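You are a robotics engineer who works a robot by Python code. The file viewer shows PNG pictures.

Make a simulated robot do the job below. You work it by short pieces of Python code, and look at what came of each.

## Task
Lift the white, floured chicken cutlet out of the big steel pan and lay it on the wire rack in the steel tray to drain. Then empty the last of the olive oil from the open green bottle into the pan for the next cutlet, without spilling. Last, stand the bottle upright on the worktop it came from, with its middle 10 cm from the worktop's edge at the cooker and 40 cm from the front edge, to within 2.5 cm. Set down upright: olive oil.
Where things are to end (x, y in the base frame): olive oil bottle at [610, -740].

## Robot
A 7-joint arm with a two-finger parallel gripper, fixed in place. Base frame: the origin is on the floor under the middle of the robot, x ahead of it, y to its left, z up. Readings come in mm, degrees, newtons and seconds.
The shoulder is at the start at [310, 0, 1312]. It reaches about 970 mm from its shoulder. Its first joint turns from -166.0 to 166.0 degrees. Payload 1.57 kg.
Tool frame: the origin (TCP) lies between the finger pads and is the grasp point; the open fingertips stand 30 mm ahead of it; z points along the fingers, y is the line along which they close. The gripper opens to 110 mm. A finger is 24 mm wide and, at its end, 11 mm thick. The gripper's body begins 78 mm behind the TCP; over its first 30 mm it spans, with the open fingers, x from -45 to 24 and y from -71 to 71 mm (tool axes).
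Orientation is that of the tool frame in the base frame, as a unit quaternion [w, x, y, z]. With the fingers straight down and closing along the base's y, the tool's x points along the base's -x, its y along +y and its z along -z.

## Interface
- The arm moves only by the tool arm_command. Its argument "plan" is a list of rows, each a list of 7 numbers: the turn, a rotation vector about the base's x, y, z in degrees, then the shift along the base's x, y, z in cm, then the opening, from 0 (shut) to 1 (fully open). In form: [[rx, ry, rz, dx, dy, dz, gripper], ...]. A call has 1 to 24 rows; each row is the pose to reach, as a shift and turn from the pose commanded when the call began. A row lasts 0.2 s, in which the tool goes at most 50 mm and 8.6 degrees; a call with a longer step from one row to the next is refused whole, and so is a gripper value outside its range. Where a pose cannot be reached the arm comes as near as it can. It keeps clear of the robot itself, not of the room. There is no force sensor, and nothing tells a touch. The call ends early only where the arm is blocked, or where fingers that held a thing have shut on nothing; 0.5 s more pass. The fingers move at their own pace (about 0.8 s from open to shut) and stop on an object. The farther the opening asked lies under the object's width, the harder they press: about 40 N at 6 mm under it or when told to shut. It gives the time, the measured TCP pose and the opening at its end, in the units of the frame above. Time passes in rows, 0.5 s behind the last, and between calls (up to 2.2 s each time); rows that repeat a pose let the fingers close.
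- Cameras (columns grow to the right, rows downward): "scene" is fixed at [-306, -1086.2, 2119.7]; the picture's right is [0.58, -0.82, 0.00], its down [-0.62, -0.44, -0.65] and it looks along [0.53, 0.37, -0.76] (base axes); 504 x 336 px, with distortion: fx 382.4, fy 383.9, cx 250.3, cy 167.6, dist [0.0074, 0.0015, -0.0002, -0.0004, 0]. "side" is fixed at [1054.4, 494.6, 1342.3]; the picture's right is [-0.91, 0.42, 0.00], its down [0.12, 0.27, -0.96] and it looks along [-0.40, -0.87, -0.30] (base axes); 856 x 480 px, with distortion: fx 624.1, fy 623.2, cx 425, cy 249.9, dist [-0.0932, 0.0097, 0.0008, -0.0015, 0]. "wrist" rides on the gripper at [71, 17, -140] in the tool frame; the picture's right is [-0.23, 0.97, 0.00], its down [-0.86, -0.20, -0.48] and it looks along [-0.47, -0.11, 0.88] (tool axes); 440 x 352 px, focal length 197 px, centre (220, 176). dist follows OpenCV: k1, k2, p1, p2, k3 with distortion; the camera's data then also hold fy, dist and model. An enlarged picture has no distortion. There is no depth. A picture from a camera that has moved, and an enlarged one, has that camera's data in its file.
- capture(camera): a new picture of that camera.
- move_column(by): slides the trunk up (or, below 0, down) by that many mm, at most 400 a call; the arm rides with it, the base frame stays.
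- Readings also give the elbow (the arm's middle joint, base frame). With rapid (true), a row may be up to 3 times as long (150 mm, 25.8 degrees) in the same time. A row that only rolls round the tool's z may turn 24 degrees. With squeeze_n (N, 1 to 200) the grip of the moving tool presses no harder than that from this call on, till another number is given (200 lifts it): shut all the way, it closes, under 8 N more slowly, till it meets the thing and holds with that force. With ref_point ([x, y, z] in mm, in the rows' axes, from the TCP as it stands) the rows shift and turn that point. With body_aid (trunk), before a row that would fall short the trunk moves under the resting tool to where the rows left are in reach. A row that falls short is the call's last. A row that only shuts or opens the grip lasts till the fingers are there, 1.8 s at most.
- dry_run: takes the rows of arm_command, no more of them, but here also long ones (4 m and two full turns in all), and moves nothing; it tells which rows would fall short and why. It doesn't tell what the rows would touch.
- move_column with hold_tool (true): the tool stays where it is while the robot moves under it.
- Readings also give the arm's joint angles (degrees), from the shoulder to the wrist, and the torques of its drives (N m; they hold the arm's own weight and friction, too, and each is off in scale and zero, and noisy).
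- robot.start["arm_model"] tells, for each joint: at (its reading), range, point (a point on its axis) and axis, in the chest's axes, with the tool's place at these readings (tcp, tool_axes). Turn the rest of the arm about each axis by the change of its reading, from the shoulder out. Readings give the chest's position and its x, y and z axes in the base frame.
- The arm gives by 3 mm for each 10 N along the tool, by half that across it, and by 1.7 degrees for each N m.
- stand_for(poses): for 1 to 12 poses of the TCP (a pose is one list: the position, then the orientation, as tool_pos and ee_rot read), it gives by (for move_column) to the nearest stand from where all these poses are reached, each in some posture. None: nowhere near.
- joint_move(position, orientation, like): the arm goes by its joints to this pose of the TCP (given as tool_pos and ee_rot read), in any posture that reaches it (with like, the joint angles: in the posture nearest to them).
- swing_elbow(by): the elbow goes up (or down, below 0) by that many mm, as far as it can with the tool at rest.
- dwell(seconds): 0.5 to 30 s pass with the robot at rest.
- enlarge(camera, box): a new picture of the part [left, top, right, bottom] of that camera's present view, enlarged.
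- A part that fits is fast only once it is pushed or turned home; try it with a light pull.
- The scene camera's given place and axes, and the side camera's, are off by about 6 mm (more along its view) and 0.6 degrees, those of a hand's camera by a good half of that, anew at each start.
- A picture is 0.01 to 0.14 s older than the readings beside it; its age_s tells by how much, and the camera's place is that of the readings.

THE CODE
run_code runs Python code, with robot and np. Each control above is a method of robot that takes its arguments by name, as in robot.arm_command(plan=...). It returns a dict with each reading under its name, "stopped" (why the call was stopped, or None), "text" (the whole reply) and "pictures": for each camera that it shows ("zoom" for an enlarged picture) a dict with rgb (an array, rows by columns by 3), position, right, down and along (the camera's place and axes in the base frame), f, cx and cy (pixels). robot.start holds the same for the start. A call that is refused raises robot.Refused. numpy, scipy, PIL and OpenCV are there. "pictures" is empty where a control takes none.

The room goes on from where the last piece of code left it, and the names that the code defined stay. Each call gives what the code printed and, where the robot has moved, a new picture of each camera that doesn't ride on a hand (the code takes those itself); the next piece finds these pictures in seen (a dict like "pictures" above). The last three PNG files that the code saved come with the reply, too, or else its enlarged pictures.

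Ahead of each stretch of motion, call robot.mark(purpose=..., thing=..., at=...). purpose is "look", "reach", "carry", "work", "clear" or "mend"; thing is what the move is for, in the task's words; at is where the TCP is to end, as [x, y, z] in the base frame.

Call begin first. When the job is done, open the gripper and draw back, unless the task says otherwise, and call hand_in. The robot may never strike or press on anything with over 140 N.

Request:
begin()

```text
The code runs in /workdir/runs/start0.
clock: 0.0
tool_pos: [509.4, -239.0, 1297.5]
ee_rot: [0.0, 0.0, 1.0, 0.001]
finger_gap: 110.2
joint angles: [-12.5, 107.0, 57.2, 127.9, -124.4, -103.3, -124.6]
joint torques: [-0.38, 16.61, -6.77, -3.27, -0.04, 0.06, 0.1]
elbow: [667.5, 45.6, 1443.4]
trunk travel left (down, up): [-487.0, 123.0]
chest position: [311.1, 0.4, 1311.0]
chest axes: [[1.0, 0.0002, -0.0006], [-0.0002, 1.0, 0.0], [0.0006, 0.0, 1.0]]
at 0 s; pictures: scene, side
```

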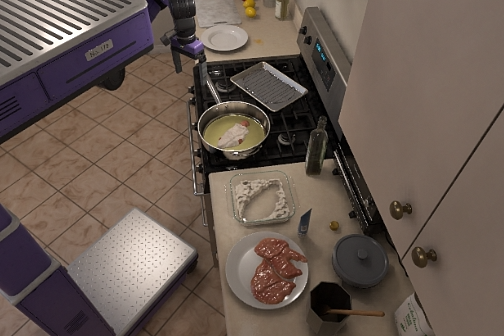

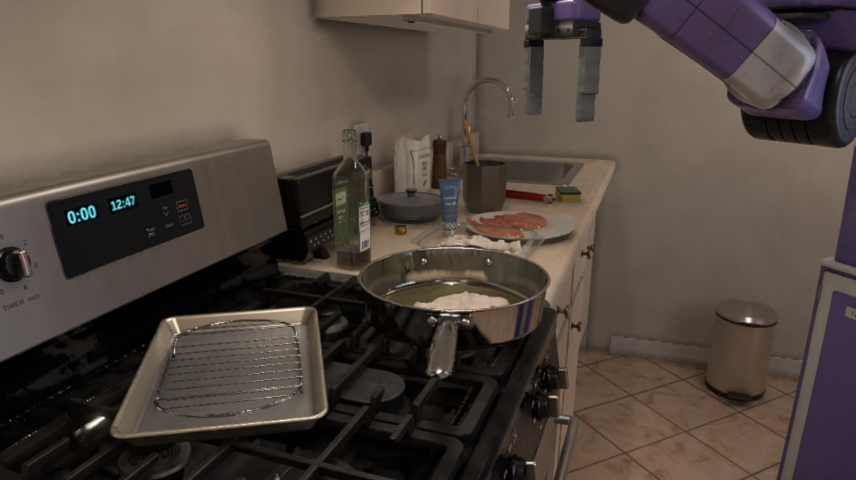

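```python
import json
print(robot.start.keys())
print(robot.start['arm_model'])
for k,p in robot.start['pictures'].items():
    print(k,{a:b for a,b in p.items() if a!='rgb'})
from PIL import Image
def sv(p,name,s=1):
    im=Image.fromarray(np.asarray(p['rgb']).astype('uint8'))
    if s!=1: im=im.resize((int(im.width*s),int(im.height*s)),Image.LANCZOS)
    im.save(name)
Z={}
def zoom(cam,box,name):
    r=robot.enlarge(camera=cam,box=box); p=r['pictures']['zoom']; Z[name]=p; sv(p,name+'.png'); print(name,np.asarray(p['rgb']).shape,{a:b for a,b in p.items() if a!='rgb'}); return p
zoom('scene',[185,80,290,170],'s_pan')
zoom('side',[340,225,570,385],'d_pan')
w=robot.capture(camera='wrist')['pictures']['wrist'];Z['w0']=w;sv(w,'w0.png',2)
print({a:b for a,b in w.items() if a!='rgb'})
```

```text
dict_keys(['stopped', 'text', 'clock', 'tool_pos', 'ee_rot', 'finger_gap', 'joint angles', 'joint torques', 'elbow', 'trunk travel left (down, up)', 'chest position', 'chest axes', 'pictures', 'arm_model'])
{'at': [-12.45, 106.99, 57.17, 127.9, -124.35, -103.27, -124.63], 'range': [[-164.0, 164.0], [-84.0, 124.0], [-147.0, 147.0], [2.0, 147.0], [-164.0, 164.0], [-115.0, 115.0], [-172.0, 172.0]], 'point': [[-0.8, 0.0, 101.0], [-0.8, 0.0, 1.0], [106.1, 23.6, 34.5], [356.5, 46.2, 132.4], [325.3, -54.3, 178.1], [198.1, -238.7, 230.9], [198.1, -238.7, 160.9]], 'axis': [[0.0006, 0.0, -1.0], [0.2156, -0.9765, 0.0001], [0.9337, 0.2062, 0.2928], [0.3571, -0.4764, -0.8034], [-0.5528, -0.8011, 0.2293], [-0.8231, 0.5679, -0.0003], [0.0004, 0.0, -1.0]], 'slides': [False, False, False, False, False, False, False], 'tcp': [198.1, -238.7, -12.1], 'tool_axes': [[-1.0, -0.0004, -0.0004], [-0.0004, 1.0, 0.0], [0.0004, 0.0, -1.0]]}
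scene {'position': array([ -306. , -1086.2,  2119.7]), 'right': array([ 0.5784, -0.8158,  0.    ]), 'down': array([-0.622 , -0.441 , -0.6471]), 'along': array([ 0.5279,  0.3742, -0.7624]), 'f': 382.4, 'cx': 250.3, 'cy': 167.6, 'fy': 383.9, 'dist': array([ 0.0074,  0.0015, -0.0002, -0.0004,  0.    ]), 'model': 'radial', 'age_s': 0.106}
wrist {'position': array([ 439.1, -221.2, 1438.1]), 'right': array([ 0.2283,  0.9736, -0.0021]), 'down': array([ 0.8555, -0.1996,  0.4777]), 'along': array([ 0.4647, -0.1109, -0.8786]), 'f': 196.6, 'cx': 220.0, 'cy': 176.0, 'age_s': 0.015}
side {'position': array([1054.4,  494.6, 1342.3]), 'right': array([-0.908,  0.419,  0.   ]), 'down': array([ 0.1239,  0.2685, -0.9553]), 'along': array([-0.4003, -0.8674, -0.2957]), 'f': 624.1, 'cx': 425.0, 'cy': 249.9, 'fy': 623.2, 'dist': array([-0.0932,  0.0097,  0.0008, -0.0015,  0.    ]), 'model': 'radial', 'age_s': 0.114}
s_pan (332, 504, 3) {'position': array([ -306. , -1086.2,  2119.7]), 'right': array([ 0.5784, -0.8158,  0.    ]), 'down': array([-0.622 , -0.441 , -0.6471]), 'along': array([ 0.5279,  0.3742, -0.7624]), 'f': 1415.7, 'cx': 299.3, 'cy': 322.9, 'age_s': 0.106}
d_pan (479, 856, 3) {'position': array([1054.4,  494.6, 1342.3]), 'right': array([-0.908,  0.419,  0.   ]), 'down': array([ 0.1239,  0.2685, -0.9553]), 'along': array([-0.4003, -0.8674, -0.2957]), 'f': 1848.7, 'cx': 337.4, 'cy': 74.4, 'age_s': 0.114}
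{'position': array([ 439.1, -221.2, 1438.1]), 'right': array([ 0.2283,  0.9736, -0.0021]), 'down': array([ 0.8555, -0.1996,  0.4777]), 'along': array([ 0.4647, -0.1109, -0.8786]), 'f': 196.6, 'cx': 220.0, 'cy': 176.0, 'age_s': 0.015}
at 0 s; pictures: s_pan.png, d_pan.png, w0.png
```

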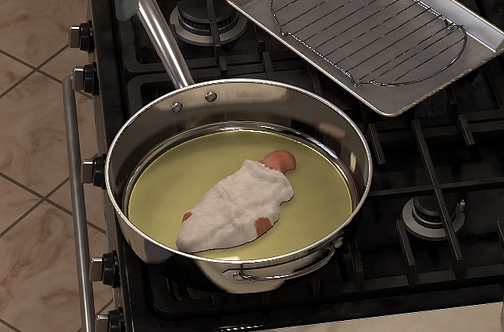

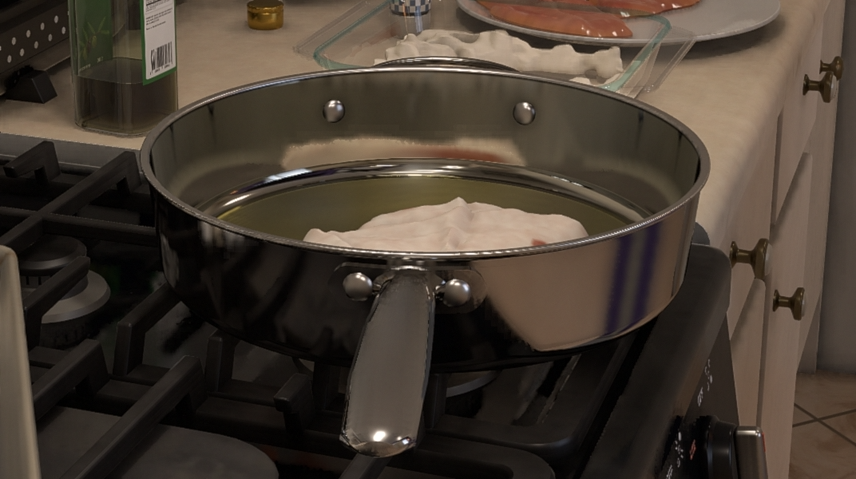

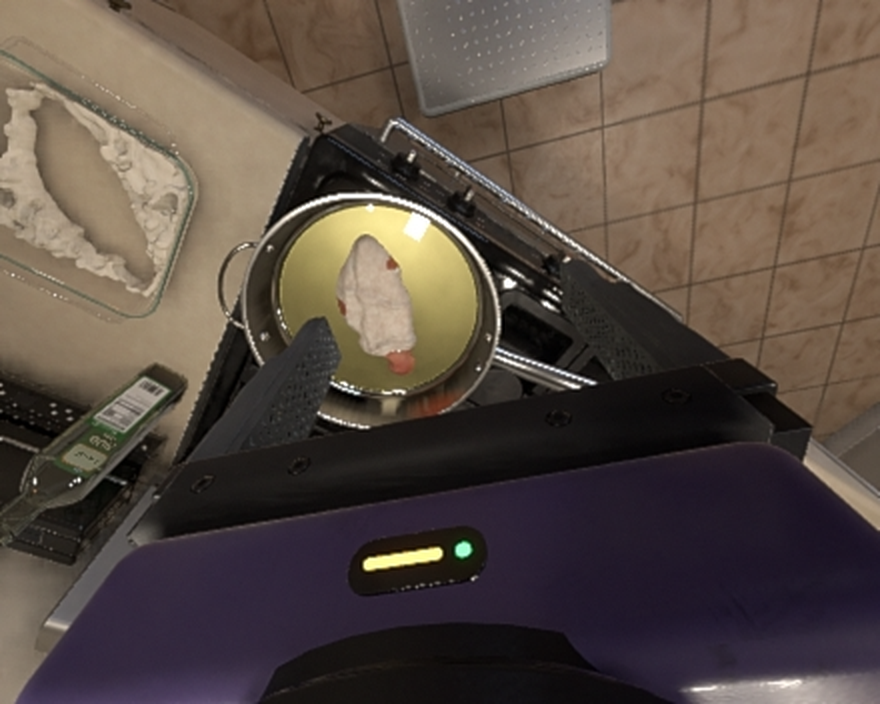

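```python
import cv2
from scipy.spatial.transform import Rotation as R
from scipy.optimize import least_squares
def ray(p,u,v):
    fx=p['f'];fy=p.get('fy',fx)
    if p.get('dist') is not None:
        K=np.array([[fx,0,p['cx']],[0,fy,p['cy']],[0,0,1]])
        x,y=cv2.undistortPoints(np.array([[[u,v]]],float),K,np.array(p['dist'],float))[0,0]
    else: x=(u-p['cx'])/fx;y=(v-p['cy'])/fy
    d=np.array(p['along'])+x*np.array(p['right'])+y*np.array(p['down'])
    return np.array(p['position'],float),d/np.linalg.norm(d)
def atz(p,u,v,z):
    o,d=ray(p,u,v);return o+d*(z-o[2])/d[2]
def proj(p,X):
    X=np.atleast_2d(X)-np.array(p['position']);c=X@np.array([p['right'],p['down'],p['along']]).T
    x=c[:,0]/c[:,2];y=c[:,1]/c[:,2]
    if p.get('dist') is not None:
        k1,k2,p1,p2,k3=p['dist'];r2=x*x+y*y;s=1+k1*r2+k2*r2**2+k3*r2**3
        x,y=x*s+2*p1*x*y+p2*(r2+2*x*x),y*s+p1*(r2+2*y*y)+2*p2*x*y
    return np.c_[p['cx']+p['f']*x,p['cy']+p.get('fy',p['f'])*y]
def tri(*obs):
    A=np.zeros((3,3));b=np.zeros(3);rs=[ray(*o) for o in obs]
    for o,d in rs:
        M=np.eye(3)-np.outer(d,d);A+=M;b+=M@o
    X=np.linalg.solve(A,b)
    return X.round(1),[round(float(np.linalg.norm(np.cross(X-o,d))),1) for o,d in rs]
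zoom('wrist',[105,85,265,225],'w_pan')
zoom('scene',[222,52,318,118],'s_tray')
zoom('side',[95,295,345,450],'d_tray')
```

```text
w_pan (352, 440, 3) {'position': array([ 439.1, -221.2, 1438.1]), 'right': array([ 0.2283,  0.9736, -0.0021]), 'down': array([ 0.8555, -0.1996,  0.4777]), 'along': array([ 0.4647, -0.1109, -0.8786]), 'f': 494.4, 'cx': 308.0, 'cy': 228.8, 'age_s': 0.015}
s_tray (332, 504, 3) {'position': array([ -306. , -1086.2,  2119.7]), 'right': array([ 0.5784, -0.8158,  0.    ]), 'down': array([-0.622 , -0.441 , -0.6471]), 'along': array([ 0.5279,  0.3742, -0.7624]), 'f': 1932.1, 'cx': 152.3, 'cy': 581.1, 'age_s': 0.106}
d_tray (479, 856, 3) {'position': array([1054.4,  494.6, 1342.3]), 'right': array([-0.908,  0.419,  0.   ]), 'down': array([ 0.1239,  0.2685, -0.9553]), 'along': array([-0.4003, -0.8674, -0.2957]), 'f': 1844.6, 'cx': 1050.7, 'cy': -133.8, 'age_s': 0.114}
at 0 s; pictures: w_pan.png, s_tray.png, d_tray.png
```

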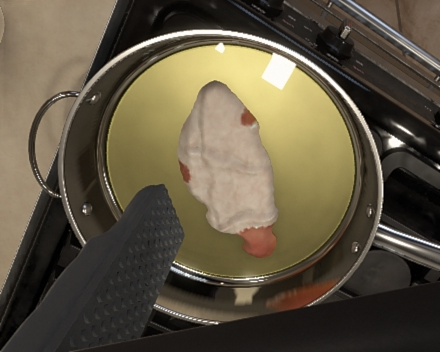

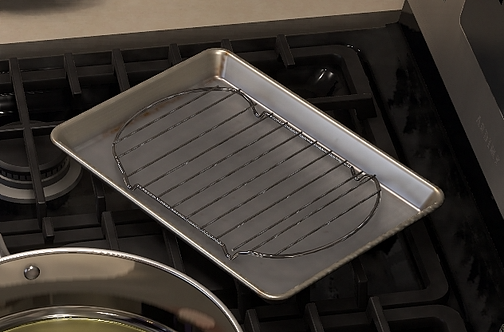

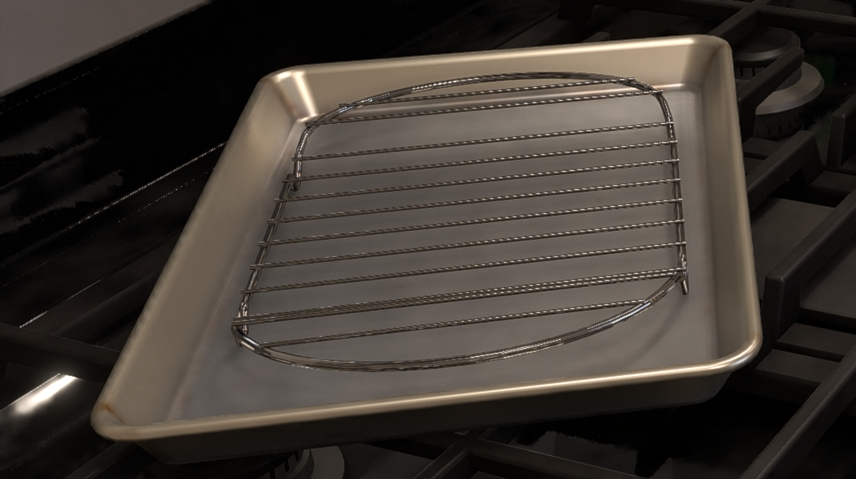

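```python
zoom('scene',[270,108,378,182],'s_bot')
zoom('side',[275,115,455,285],'d_bot')
zoom('wrist',[0,165,140,300],'w_bot')
```

```text
s_bot (332, 504, 3) {'position': array([ -306. , -1086.2,  2119.7]), 'right': array([ 0.5784, -0.8158,  0.    ]), 'down': array([-0.622 , -0.441 , -0.6471]), 'along': array([ 0.5279,  0.3742, -0.7624]), 'f': 1720.7, 'cx': -79.7, 'cy': 267.1, 'age_s': 0.106}
d_bot (479, 856, 3) {'position': array([1054.4,  494.6, 1342.3]), 'right': array([-0.908,  0.419,  0.   ]), 'down': array([ 0.1239,  0.2685, -0.9553]), 'along': array([-0.4003, -0.8674, -0.2957]), 'f': 1741.1, 'cx': 596.8, 'cy': 380.5, 'age_s': 0.114}
w_bot (352, 440, 3) {'position': array([ 439.1, -221.2, 1438.1]), 'right': array([ 0.2283,  0.9736, -0.0021]), 'down': array([ 0.8555, -0.1996,  0.4777]), 'along': array([ 0.4647, -0.1109, -0.8786]), 'f': 512.7, 'cx': 573.6, 'cy': 28.7, 'age_s': 0.015}
at 0 s; pictures: s_bot.png, d_bot.png, w_bot.png
```

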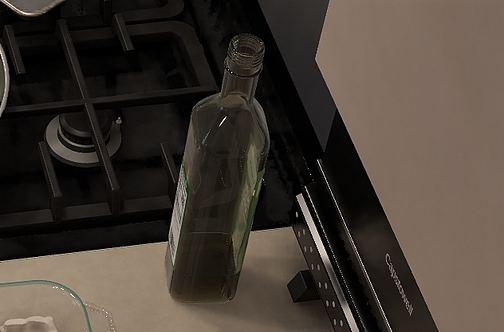

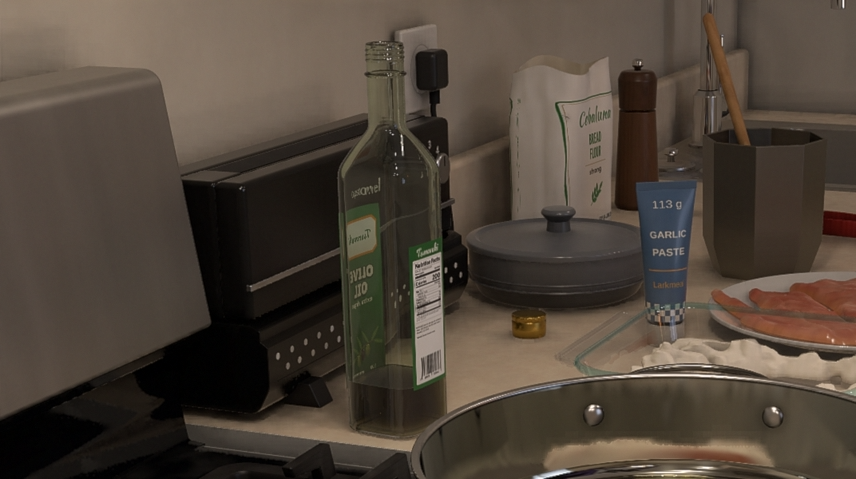

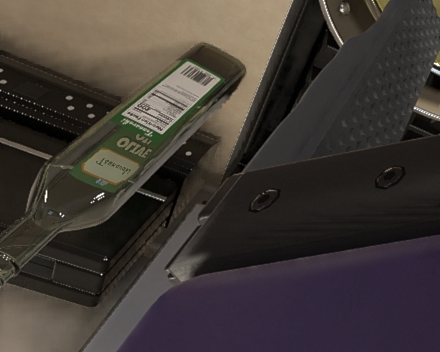

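```python
S=robot.start['pictures']['scene'];D=robot.start['pictures']['side']
pts={
'riv1':[('d_pan',333,110),('w_pan',87,209)],
'riv2':[('d_pan',524,113),('w_pan',94,98)],
'riv3':[('s_pan',177,107),('w_pan',371,211)],
'riv4':[('s_pan',211,97),('w_pan',356,247)],
'spot1':[('s_pan',187,216),('w_pan',248,118),('d_pan',538,244)],
'spot2':[('s_pan',263,226),('w_pan',184,171)],
'redtip':[('s_pan',280,160),('w_pan',259,241)],
'mouth':[('s_bot',246,44),('d_bot',384,44)],
'trayA':[('s_tray',52,133),('d_tray',756,358)],
'trayB':[('s_tray',217,48),('d_tray',96,434)],
'trayC':[('s_tray',443,196),('d_tray',272,70)],
'trayD':[('s_tray',276,299),('d_tray',724,38)],
}
for k,v in pts.items(): print(k,tri(*[(Z[a],u,w) for a,u,w in v]))
zoom('side',[490,0,640,130],'d_grip')
zoom('scene',[150,20,240,80],'s_grip')
zoom('scene',[285,175,385,241],'s_cap')
```

```text
riv1 (array([ 603.7, -491.9,  984.6]), [1.7, 1.7])
riv2 (array([ 500.6, -436.2,  984.9]), [1.9, 1.9])
riv3 (array([ 673.3, -210.9,  984.9]), [0.0, 0.0])
riv4 (array([ 711.4, -233.6,  985.4]), [0.2, 0.2])
spot1 (array([ 559.9, -313.1,  952.9]), [0.9, 1.1, 1.1])
spot2 (array([ 599. , -394. ,  950.8]), [0.5, 0.5])
redtip (array([ 702.9, -342.1,  945.7]), [0.6, 0.6])
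mouth (array([ 664.3, -712.3, 1203.7]), [0.7, 0.7])
trayA (array([ 903.2, -105.1,  962.3]), [3.7, 3.7])
trayB (array([1123.8, -154.8,  959.3]), [0.7, 0.7])
trayC (array([1049.5, -465.1,  960.8]), [2.5, 2.5])
trayD (array([ 829.3, -415.9,  961.3]), [1.6, 1.6])
d_grip (479, 856, 3) {'position': array([1054.4,  494.6, 1342.3]), 'right': array([-0.908,  0.419,  0.   ]), 'down': array([ 0.1239,  0.2685, -0.9553]), 'along': array([-0.4003, -0.8674, -0.2957]), 'f': 2181.8, 'cx': -73.7, 'cy': 901.1, 'age_s': 0.114}
s_grip (332, 504, 3) {'position': array([ -306. , -1086.2,  2119.7]), 'right': array([ 0.5784, -0.8158,  0.    ]), 'down': array([-0.622 , -0.441 , -0.6471]), 'along': array([ 0.5279,  0.3742, -0.7624]), 'f': 2127.4, 'cx': 558.9, 'cy': 816.6, 'age_s': 0.106}
s_cap (332, 504, 3) {'position': array([ -306. , -1086.2,  2119.7]), 'right': array([ 0.5784, -0.8158,  0.    ]), 'down': array([-0.622 , -0.441 , -0.6471]), 'along': array([ 0.5279,  0.3742, -0.7624]), 'f': 1928.1, 'cx': -175.1, 'cy': -36.9, 'age_s': 0.106}
at 0 s; pictures: d_grip.png, s_grip.png, s_cap.png
```

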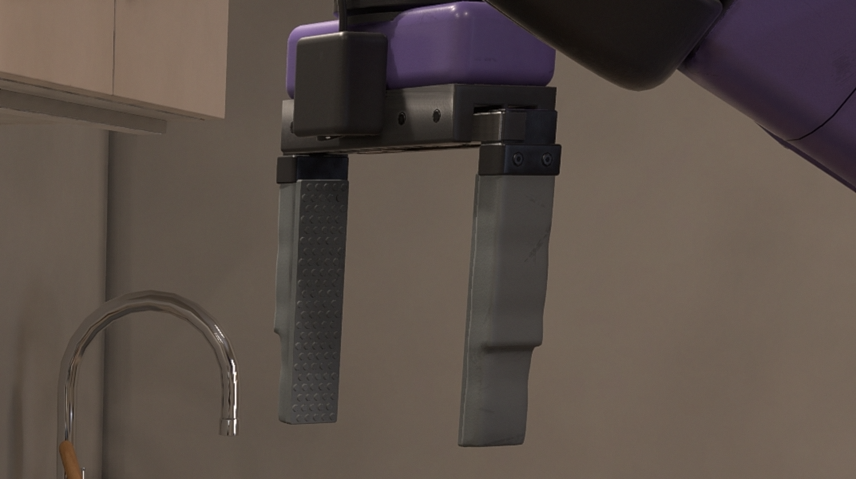

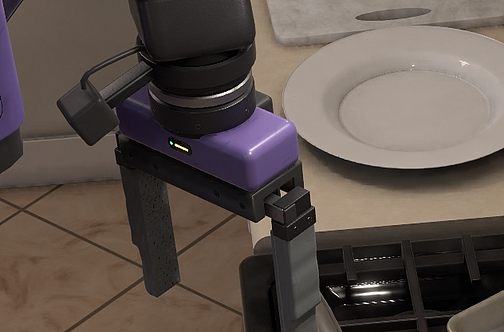

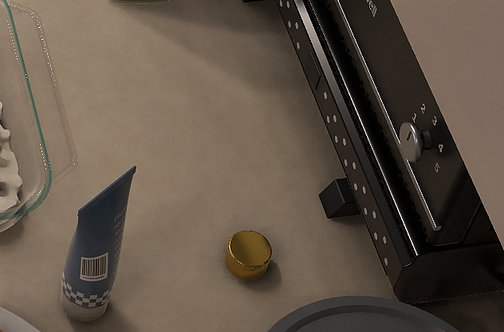

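```python
T=np.array(robot.start['tool_pos'])
for nm in ['d_grip','s_grip']:
    for sy in (-1,1):
        print(nm,sy,[(sx,yy,proj(Z[nm],T+[sx*12,sy*yy,-30])[0].round(0).tolist()) for sx in(-1,1) for yy in (55,66)])
for sy in (-1,1):
    print('w',sy,[(sx,yy,proj(Z['w_pan'],T+[sx*12,sy*yy,-30])[0].round(0).tolist(),(2*proj(Z['w0'],T+[sx*12,sy*yy,-30])[0]).round(0).tolist()) for sx in(-1,1) for yy in (55,66)])
print('cap',tri((Z['s_cap'],249,247),(Z['d_bot'],529,314)))
print('tube',tri((Z['s_cap'],135,167),(Z['d_bot'],637,183)),tri((Z['s_cap'],79,213),(Z['d_bot'],696,182)))
zoom('scene',[207,108,270,152],'s_cut')
zoom('wrist',[155,112,225,192],'w_cut')
zoom('side',[395,270,530,330],'d_cut')
for n in ['s_cut','w_cut']: sv(Z[n],n+'.png',2)
```

```text
d_grip -1 [(-1, 55, [338.0, 410.0]), (-1, 66, [323.0, 408.0]), (1, 55, [291.0, 412.0]), (1, 66, [276.0, 410.0])]
d_grip 1 [(-1, 55, [506.0, 431.0]), (-1, 66, [525.0, 433.0]), (1, 55, [455.0, 433.0]), (1, 66, [473.0, 435.0])]
s_grip -1 [(-1, 55, [277.0, 355.0]), (-1, 66, [290.0, 361.0]), (1, 55, [301.0, 336.0]), (1, 66, [314.0, 342.0])]
s_grip 1 [(-1, 55, [150.0, 295.0]), (-1, 66, [138.0, 289.0]), (1, 55, [174.0, 277.0]), (1, 66, [162.0, 272.0])]
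w -1 [(-1, 55, [155.0, 183.0], [318.0, 316.0]), (-1, 66, [128.0, 189.0], [297.0, 321.0]), (1, 55, [178.0, 237.0], [336.0, 359.0]), (1, 66, [152.0, 243.0], [316.0, 363.0])]
w 1 [(-1, 55, [451.0, 117.0], [553.0, 263.0]), (-1, 66, [483.0, 110.0], [579.0, 258.0]), (1, 55, [457.0, 179.0], [558.0, 312.0]), (1, 66, [487.0, 173.0], [582.0, 307.0])]
cap (array([ 473.6, -907.3,  935.1]), [1.2, 1.2])
tube (array([ 401.7, -836.2, 1061.4]), [0.5, 0.5]) (array([ 350.3, -824.2, 1060.1]), [0.8, 0.8])
s_cut (332, 504, 3) {'position': array([ -306. , -1086.2,  2119.7]), 'right': array([ 0.5784, -0.8158,  0.    ]), 'down': array([-0.622 , -0.441 , -0.6471]), 'along': array([ 0.5279,  0.3742, -0.7624]), 'f': 2894.5, 'cx': 341.0, 'cy': 449.4, 'age_s': 0.106}
w_cut (352, 440, 3) {'position': array([ 439.1, -221.2, 1438.1]), 'right': array([ 0.2283,  0.9736, -0.0021]), 'down': array([ 0.8555, -0.1996,  0.4777]), 'along': array([ 0.4647, -0.1109, -0.8786]), 'f': 865.2, 'cx': 352.0, 'cy': 281.6, 'age_s': 0.015}
d_cut (479, 856, 3) {'position': array([1054.4,  494.6, 1342.3]), 'right': array([-0.908,  0.419,  0.   ]), 'down': array([ 0.1239,  0.2685, -0.9553]), 'along': array([-0.4003, -0.8674, -0.2957]), 'f': 3942.2, 'cx': 189.5, 'cy': -78.4, 'age_s': 0.114}
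at 0 s; pictures: d_cut.png, s_cut.png, w_cut.png
```

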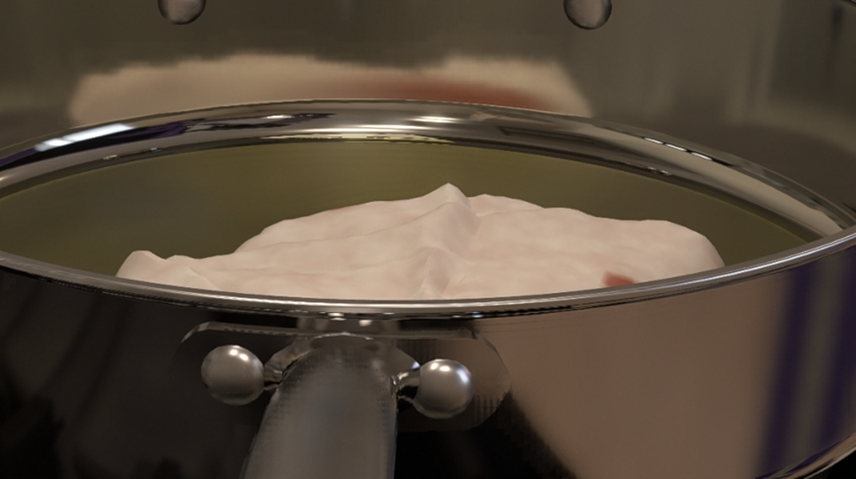

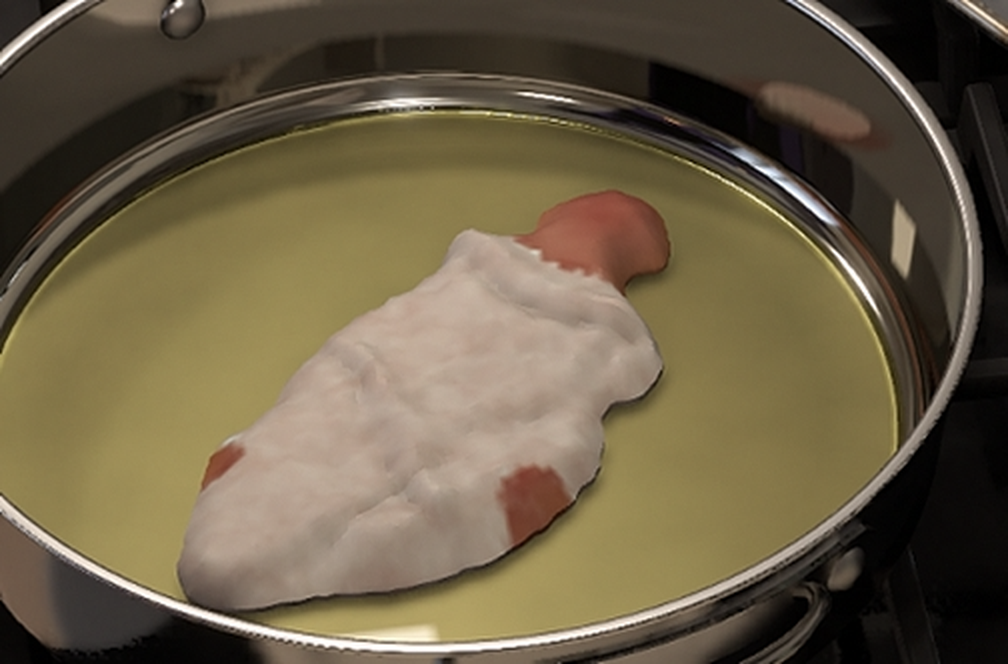

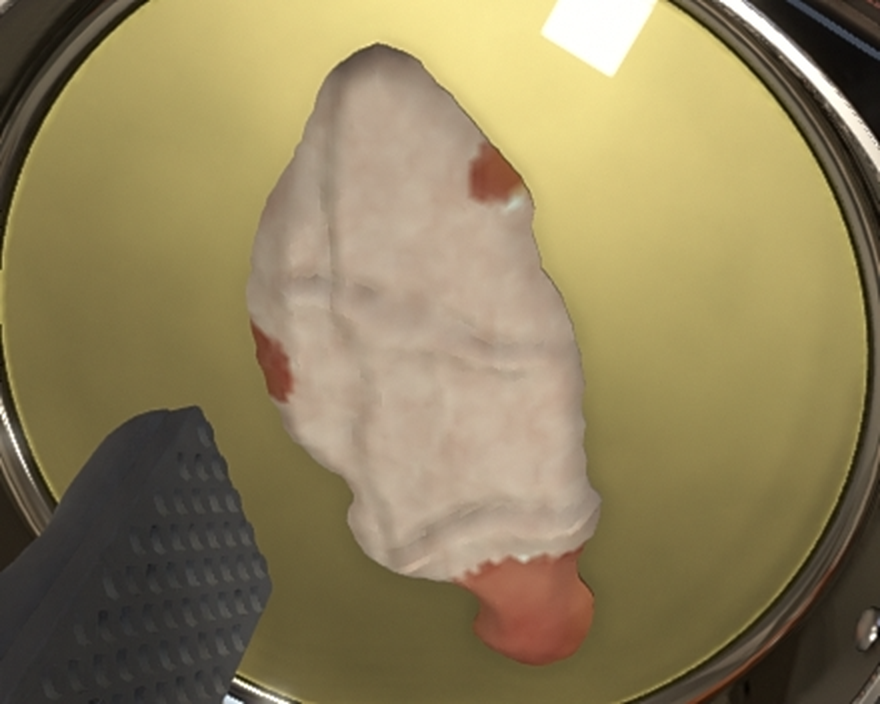

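```python
pts.update({
'cap':[('s_cap',249,247),('d_bot',529,314)],
'tube1':[('s_cap',135,167),('d_bot',637,183)],
'tube2':[('s_cap',79,213),('d_bot',696,182)],
})
pts['spot1']=[('s_cut',112,231),('w_cut',246,87),('d_cut',617,281)]
pts['spot2']=[('s_cut',266,251),('w_cut',135.5,181)]
sig={k:1.5 for k in pts}; sig.update(trayA=5,trayB=5,trayC=5,trayD=5,redtip=4,spot1=4,spot2=4)
known=[('d_grip',T+[-12,-55,-30],337,422),('d_grip',T+[12,-55,-30],291,424),('d_grip',T+[12,55,-30],458,445),('d_grip',T+[-12,66,-30],524,445),
('s_grip',T+[-12,55,-30],156,297),('s_grip',T+[12,55,-30],180,279),
('w_pan',T+[-12,-55,-30],163,184),('w_pan',T+[12,-55,-30],184,237),('w0',T+[-12,55,-30],560/2,264/2)]
cam_of=lambda n:{'s':0,'d':1,'w':2}[n[0]]
def adj(p,c):
    q=dict(p);Rm=R.from_rotvec(np.radians(c[3:6])).as_matrix()
    q['position']=np.array(p['position'])+c[:3]
    for k in('right','down','along'):q[k]=Rm@np.array(p[k])
    return q
names=list(pts)
X0=np.array([tri(*[(Z[a],u,w) for a,u,w in pts[k]])[0] for k in names])
def res(x):
    C=x[:18].reshape(3,6);P=x[18:].reshape(-1,3);r=[]
    for i,(sp,sa) in enumerate([(4,.4),(4,.4),(2.5,.25)]): r+=list(C[i,:3]/sp)+list(C[i,3:]/sa)
    for k,X in zip(names,P):
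        for a,u,v in pts[k]: r+=list((proj(adj(Z[a],C[cam_of(a)]),X)[0]-[u,v])/sig[k])
    for a,X,u,v in known: r+=list((proj(adj(Z[a],C[cam_of(a)]),X)[0]-[u,v])/2.5)
    z=lambda k:P[names.index(k),2]
    r+=[(z('trayA')-z(k))/1.5 for k in('trayB','trayC','trayD')]+[(z('riv1')-z('riv2'))/.5,(z('riv3')-z('riv4'))/.5]
    return np.array(r)
s=least_squares(res,np.r_[np.zeros(18),X0.ravel()])
C=s.x[:18].reshape(3,6);print(C.round(2),s.cost)
cov=np.linalg.inv(s.jac.T@s.jac);sd=np.sqrt(np.diag(cov))[18:].reshape(-1,3)
for k,X,e in zip(names,s.x[18:].reshape(-1,3),sd):print(k,X.round(1),e.round(1))
A=lambda n:adj(Z[n],C[cam_of(n)])
Z['s0']=S;Z['d0']=D
def ortho(n,z,x0,x1,y0,y1,sc=2,grid=50,cam=None):
    # image: up = +x, left = +y
    p=cam or A(n)
    xs=np.arange(x1,x0,-1/sc);ys=np.arange(y1,y0,-1/sc)
    YY,XX=np.meshgrid(ys,xs);uv=proj(p,np.c_[XX.ravel(),YY.ravel(),np.full(XX.size,z)]).astype('float32')
    im=cv2.remap(np.asarray(p['rgb']).astype('uint8'),uv[:,0].reshape(XX.shape),uv[:,1].reshape(XX.shape),cv2.INTER_CUBIC)
    if grid:
        for x in range(int(np.ceil(x0/grid))*grid,int(x1),grid):
            r=int((x1-x)*sc);cv2.line(im,(0,r),(im.shape[1],r),(0,200,255),1);cv2.putText(im,str(x),(2,r-2),0,.4,(0,255,255))
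        for y in range(int(np.ceil(y0/grid))*grid,int(y1),grid):
            c=int((y1-y)*sc);cv2.line(im,(c,0),(c,im.shape[0]),(0,200,255),1);cv2.putText(im,str(y),(c+2,12),0,.4,(0,255,255))
    return im
Image.fromarray(np.hstack([ortho('w_pan',940,450,800,-520,-170),ortho('s_pan',940,450,800,-520,-170)])).save('o.png')
```

```text
[[-0.56 -0.23  1.15 -0.21 -0.31  0.4 ]
 [-0.18 -1.94  0.96 -0.17  0.15 -0.03]
 [-0.67 -2.19  0.4   0.01  0.05 -0.11]] 6.4390833282057836
riv1 [ 601.6 -492.4  989.7] [1.5 2.4 1.8]
riv2 [ 498.8 -436.8  989.7] [1.5 2.  1.8]
riv3 [ 666.9 -213.7  995.3] [2.8 2.  3.8]
riv4 [ 704.7 -235.9  995.3] [3.1 2.  3.8]
spot1 [ 558.5 -315.4  959.1] [1.6 1.8 1.7]
spot2 [ 596.1 -394.   958.4] [2.8 2.1 4.2]
redtip [ 697.7 -342.8  954.8] [6.3 3.8 8.5]
mouth [ 664.8 -709.5 1209.9] [2.2 2.3 1.9]
trayA [ 900.7 -101.5  967.5] [2.7 3.9 2.5]
trayB [1121.8 -149.9  967.4] [2.9 4.4 2.7]
trayC [1049.2 -461.7  967.8] [3.2 4.9 2.7]
trayD [ 828.4 -413.   967.5] [3.2 4.6 2.6]
cap [ 474.3 -906.4  943.6] [2.7 2.4 2.8]
tube1 [ 402.1 -835.9 1068.9] [2.4 2.2 2.4]
tube2 [ 350.6 -824.3 1067.6] [2.4 2.2 2.4]
at 0 s; pictures: o.png
```

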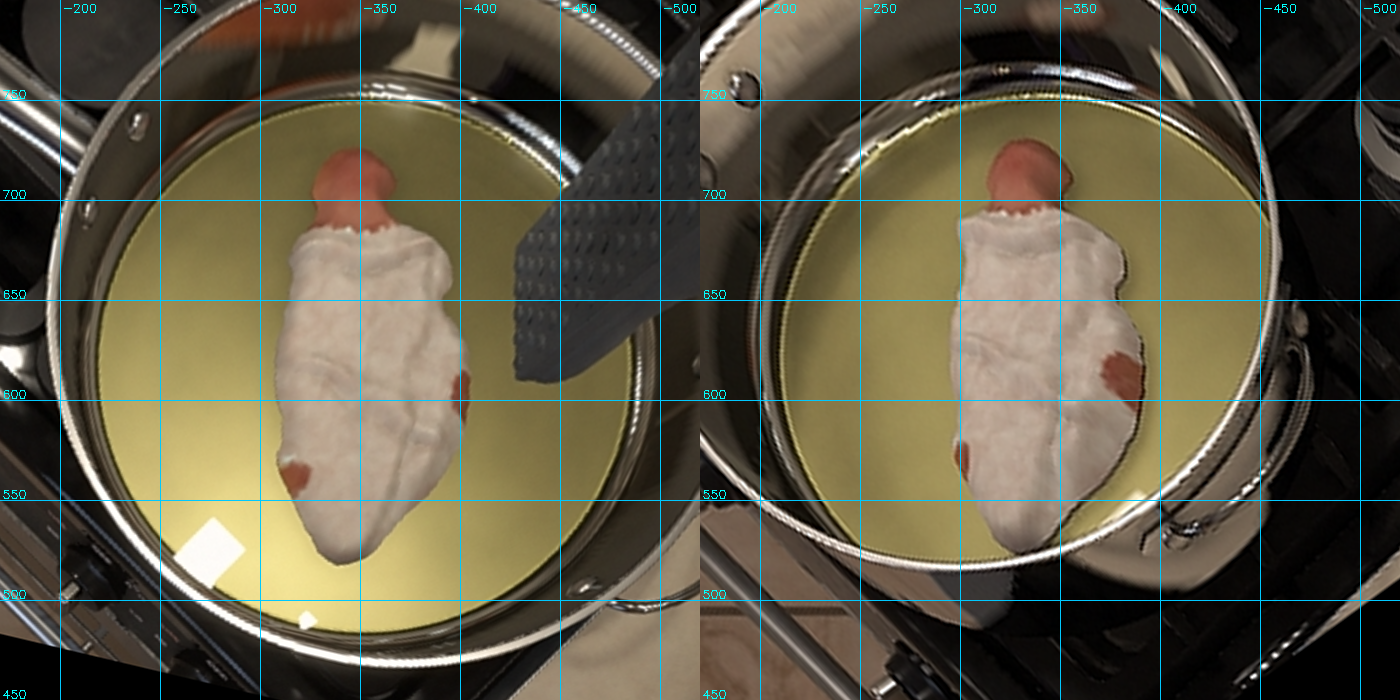

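```python
from scipy.ndimage import map_coordinates, gaussian_filter
# oil edge points (yellow boundary) and rim points picked by hand
oil={'w_cut':[(60,1),(30,36),(10,82),(2,140),(8,200),(20,238),(384,36),(416,92),(433,170),(425,250),(400,302),(365,338)],
's_cut':[(225,55.5),(150,61),(90,85),(40,125),(10,160),(300,65),(360,93),(410,133),(440,180),(448,220)],
'd_cut':[(400,141),(300,143),(200,151),(100,172),(20,197),(500,147),(600,163),(700,192),(800,238)]}
def refine(n,uv,cen):
    im=np.asarray(Z[n]['rgb']).astype(float);g=gaussian_filter((im[...,0]+im[...,1])/2-im[...,2],.7);out=[]
    for u,v in uv:
        d=np.array([u,v],float)-cen;d/=np.linalg.norm(d);t=np.arange(-12,12,.25);P=np.array([u,v])+t[:,None]*d
        pr=map_coordinates(g,[P[:,1],P[:,0]],order=1,mode='nearest');out.append(tuple(P[np.argmin(np.gradient(pr))].round(1)))
    return out
oil['w_cut']=refine('w_cut',oil['w_cut'][1:],np.array([218,170]))
oil['s_cut']=refine('s_cut',oil['s_cut'],np.array([220,260]))
oil['w_pan']=refine('w_pan',[(200,45),(240,47),(170,55),(230,277),(200,272),(270,273)],np.array([231,162]))
rim={'w_pan':[(210,32),(61,168),(380,180),(100,74),(320,70),(345,280),(220,322)],
's_pan':[(240,80),(107,170),(371,168),(240,263),(150,106),(330,105),(150,240),(330,238)],
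'd_pan':[(420,69),(144,160),(705,168),(430,256),(250,87),(600,90),(250,235),(600,238)]}
ims=[]
for n in ['w_pan','s_pan','d_pan']:
    im=cv2.resize(np.asarray(Z[n]['rgb']).astype('uint8'),None,fx=2,fy=2,interpolation=cv2.INTER_CUBIC)
    for u,v in rim[n]+oil.get(n,[]):cv2.circle(im,(int(2*u+.5),int(2*v+.5)),2,(255,0,0),-1)
    Image.fromarray(im).save('m_'+n+'.png')
def cres(obs,c,CC):
    r=[]
    for n,uv in obs.items():
        p=adj(Z[n],CC[cam_of(n)]);t=np.linspace(0,2*np.pi,361)
        q=proj(p,np.c_[c[0]+c[3]*np.cos(t),c[1]+c[3]*np.sin(t),np.full(361,c[2])])
        for u,v in uv:
            i=np.argmin(np.linalg.norm(q[:-1]-[u,v],axis=1));e=q[i+1]-q[i];e/=np.linalg.norm(e);w=np.array([u,v])-q[i];r.append((e[0]*w[1]-e[1]*w[0])/1.5)
    return np.array(r)
def res2(x):
    CC=x[:18].reshape(3,6)
    return np.r_[res(x[:-8]),cres(oil,x[-8:-4],CC),cres(rim,x[-4:],CC),(x[-8:-6]-x[-4:-2])/1]
s2=least_squares(res2,np.r_[s.x,615,-350,950,130,615,-350,1010,150],loss='soft_l1')
C=s2.x[:18].reshape(3,6);print(C.round(2),s2.cost,s2.x[-8:].round(1))
print(np.sqrt(np.diag(np.linalg.inv(s2.jac.T@s2.jac)))[-8:].round(1))
for k,X in zip(names,s2.x[18:-8].reshape(-1,3)):print(k,X.round(1))
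print(cres(oil,s2.x[-8:-4],C).round(1),cres(rim,s2.x[-4:],C).round(1))
```

```text
[[-1.46  0.15  4.12 -0.31 -0.29  0.37]
 [-1.8  -4.42  2.34 -0.31 -0.22 -0.09]
 [-0.83 -2.53  0.63  0.09  0.01  0.02]] 33.52820471969973 [ 615.  -348.7  948.6  130.9  614.9 -349.  1012.7  150. ]
[1.3 1.3 1.6 0.6 1.2 1.3 1.3 0.6]
riv1 [ 602.6 -491.8  991.3]
riv2 [ 500.1 -436.3  991.3]
riv3 [ 668.8 -212.9  992.5]
riv4 [ 706.9 -235.2  992.5]
spot1 [ 559.2 -316.5  959.9]
spot2 [ 597.4 -394.1  956.3]
redtip [ 699.7 -342.6  952.3]
mouth [ 663.1 -711.3 1212. ]
trayA [ 900.9 -104.   969.9]
trayB [1121.9 -154.2  969.9]
trayC [1048.8 -465.7  970.3]
trayD [ 828.  -415.7  969.8]
cap [ 473.9 -908.5  944.8]
tube1 [ 401.6 -837.4 1069.7]
tube2 [ 350.2 -825.6 1068.1]
[ 0.4  0.4 -5.1  0.4  0.8 -0.2 -0.1 -0.4 -0.4 -0.4 10.5  0.5 -0.1 -0.3
 -0.1  0.3  0.7  1.7  0.  -0.5 -0.5  0.6 -0.4 -0.  -2.  -2.9  1.4  1.2
 -0.3 -0.7  0.2  0.2  0.3  0.4  0.6 -0.1] [-0.3 -0.5 -0.1 -0.7  0.7  0.4 -1.2 -0.2 -0.2 -0.1  0.4 -0.7 -0.8  0.1
  1.1  0.1  0.3  0.  -0.5  0.7  1.   0.3  0.2]
at 0 s; pictures: m_w_pan.png, m_s_pan.png, m_d_pan.png
```

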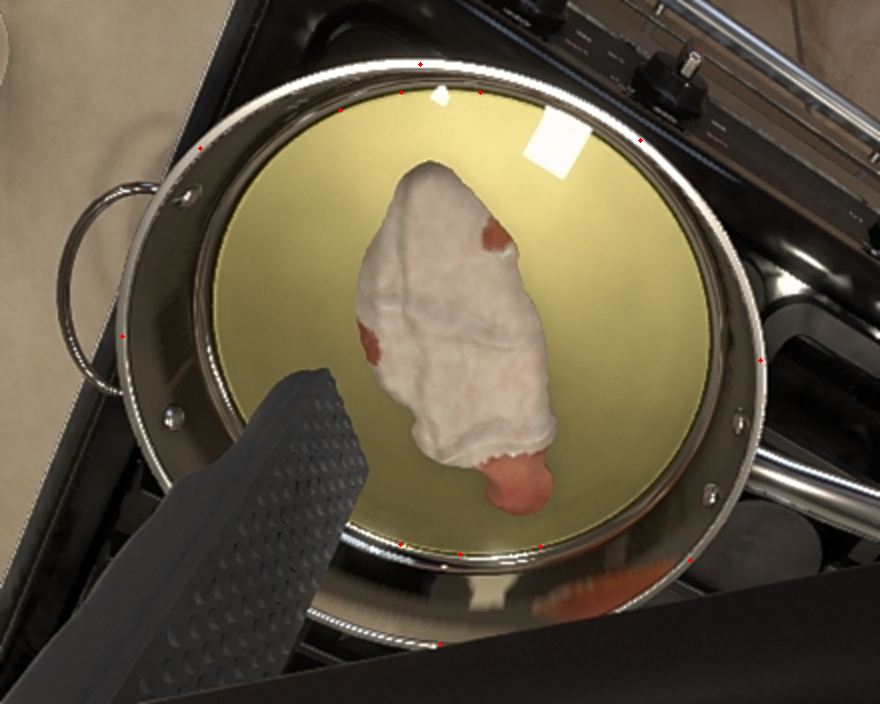

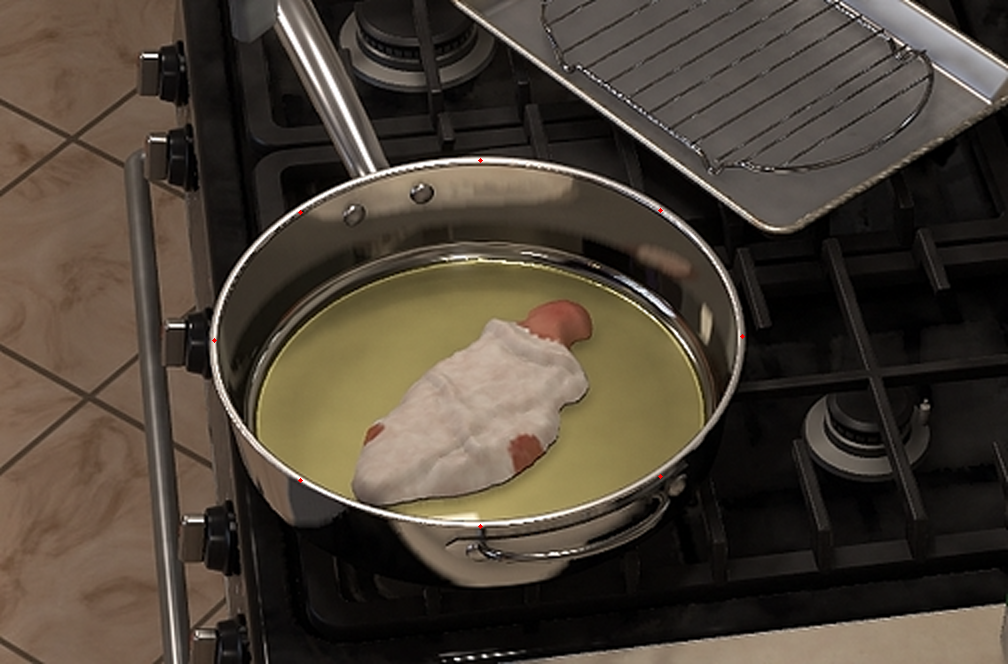

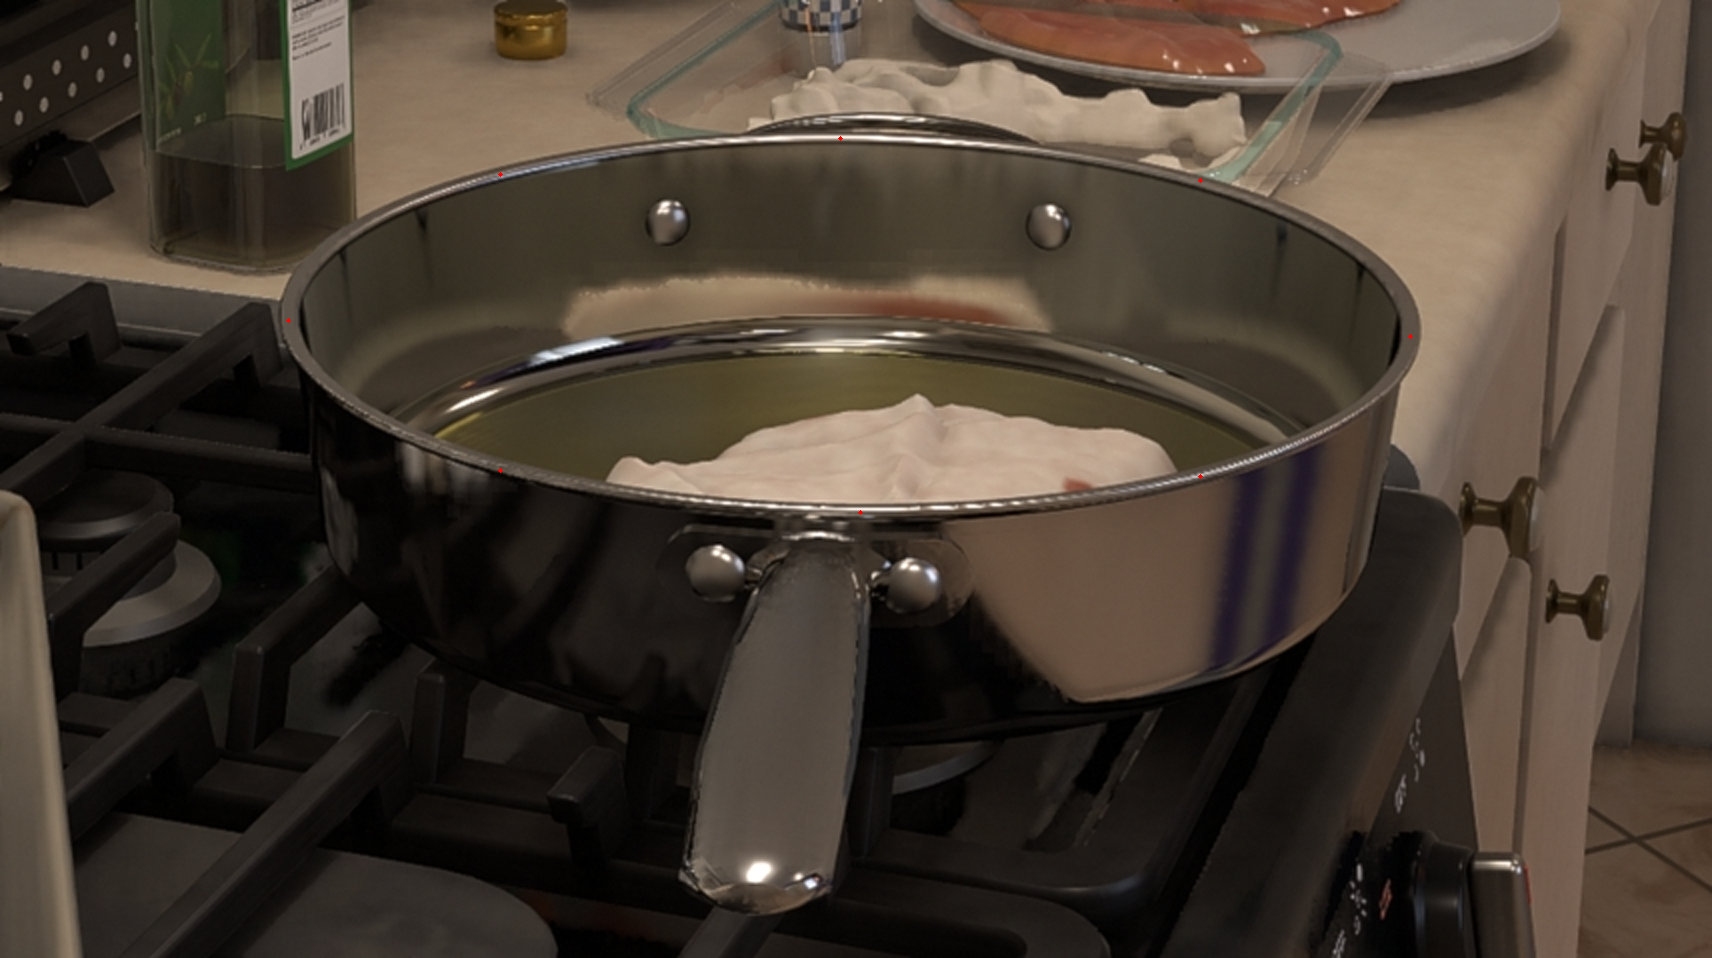

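```python
Image.fromarray(np.hstack([ortho('w_cut',956,500,740,-430,-270,4,20),ortho('s_cut',956,500,740,-430,-270,4,20)])).save('o.png')
out=np.array([(378,44),(420,62),(460,110),(500,155),(532,200),(542,268),(568,310),(582,380),(588,480),(601,505),(582,555),(594,615),(575,652),(535,665),(485,645),(476,598),(450,580),(390,572),(350,525),(352,488),(295,440),(262,370),(247,295),(262,210),(300,135),(325,75)])/2
P=np.array([atz(A('w_cut'),u,v,955)[:2] for u,v in out]);print(P.round(0).tolist())
m=cv2.moments(P.astype('float32'));print(m['m10']/m['m00'],m['m01']/m['m00'],m['m00'],np.degrees(.5*np.arctan2(2*m['mu11'],m['mu20']-m['mu02'])))
Image.fromarray(np.hstack([ortho('s_tray',965,800,1150,-490,-80,2),ortho('d_tray',965,800,1150,-490,-80,2)])).save('o2.png')
print(tri((A('w_cut'),165,144),(A('d_cut'),449,184)),tri((A('w_cut'),296,250),(A('d_cut'),140,251),(A('s_cut'),235,116)))
```

```text
[[516.0, -334.0], [524.0, -324.0], [539.0, -317.0], [553.0, -310.0], [568.0, -305.0], [588.0, -308.0], [602.0, -304.0], [625.0, -305.0], [657.0, -312.0], [666.0, -311.0], [682.0, -321.0], [704.0, -323.0], [717.0, -333.0], [718.0, -347.0], [707.0, -360.0], [690.0, -358.0], [681.0, -364.0], [674.0, -382.0], [655.0, -389.0], [643.0, -384.0], [624.0, -396.0], [600.0, -398.0], [576.0, -394.0], [553.0, -381.0], [535.0, -363.0], [521.0, -351.0]]
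613.4572789092285 -347.71674310313097 13336.11582202278 0.04614729343524345
(array([ 578.2, -367.4,  971. ]), [3.7, 3.7]) (array([ 670.1, -322.4,  972.9]), [17.5, 23.0, 6.5])
at 0 s; pictures: o.png, o2.png
```

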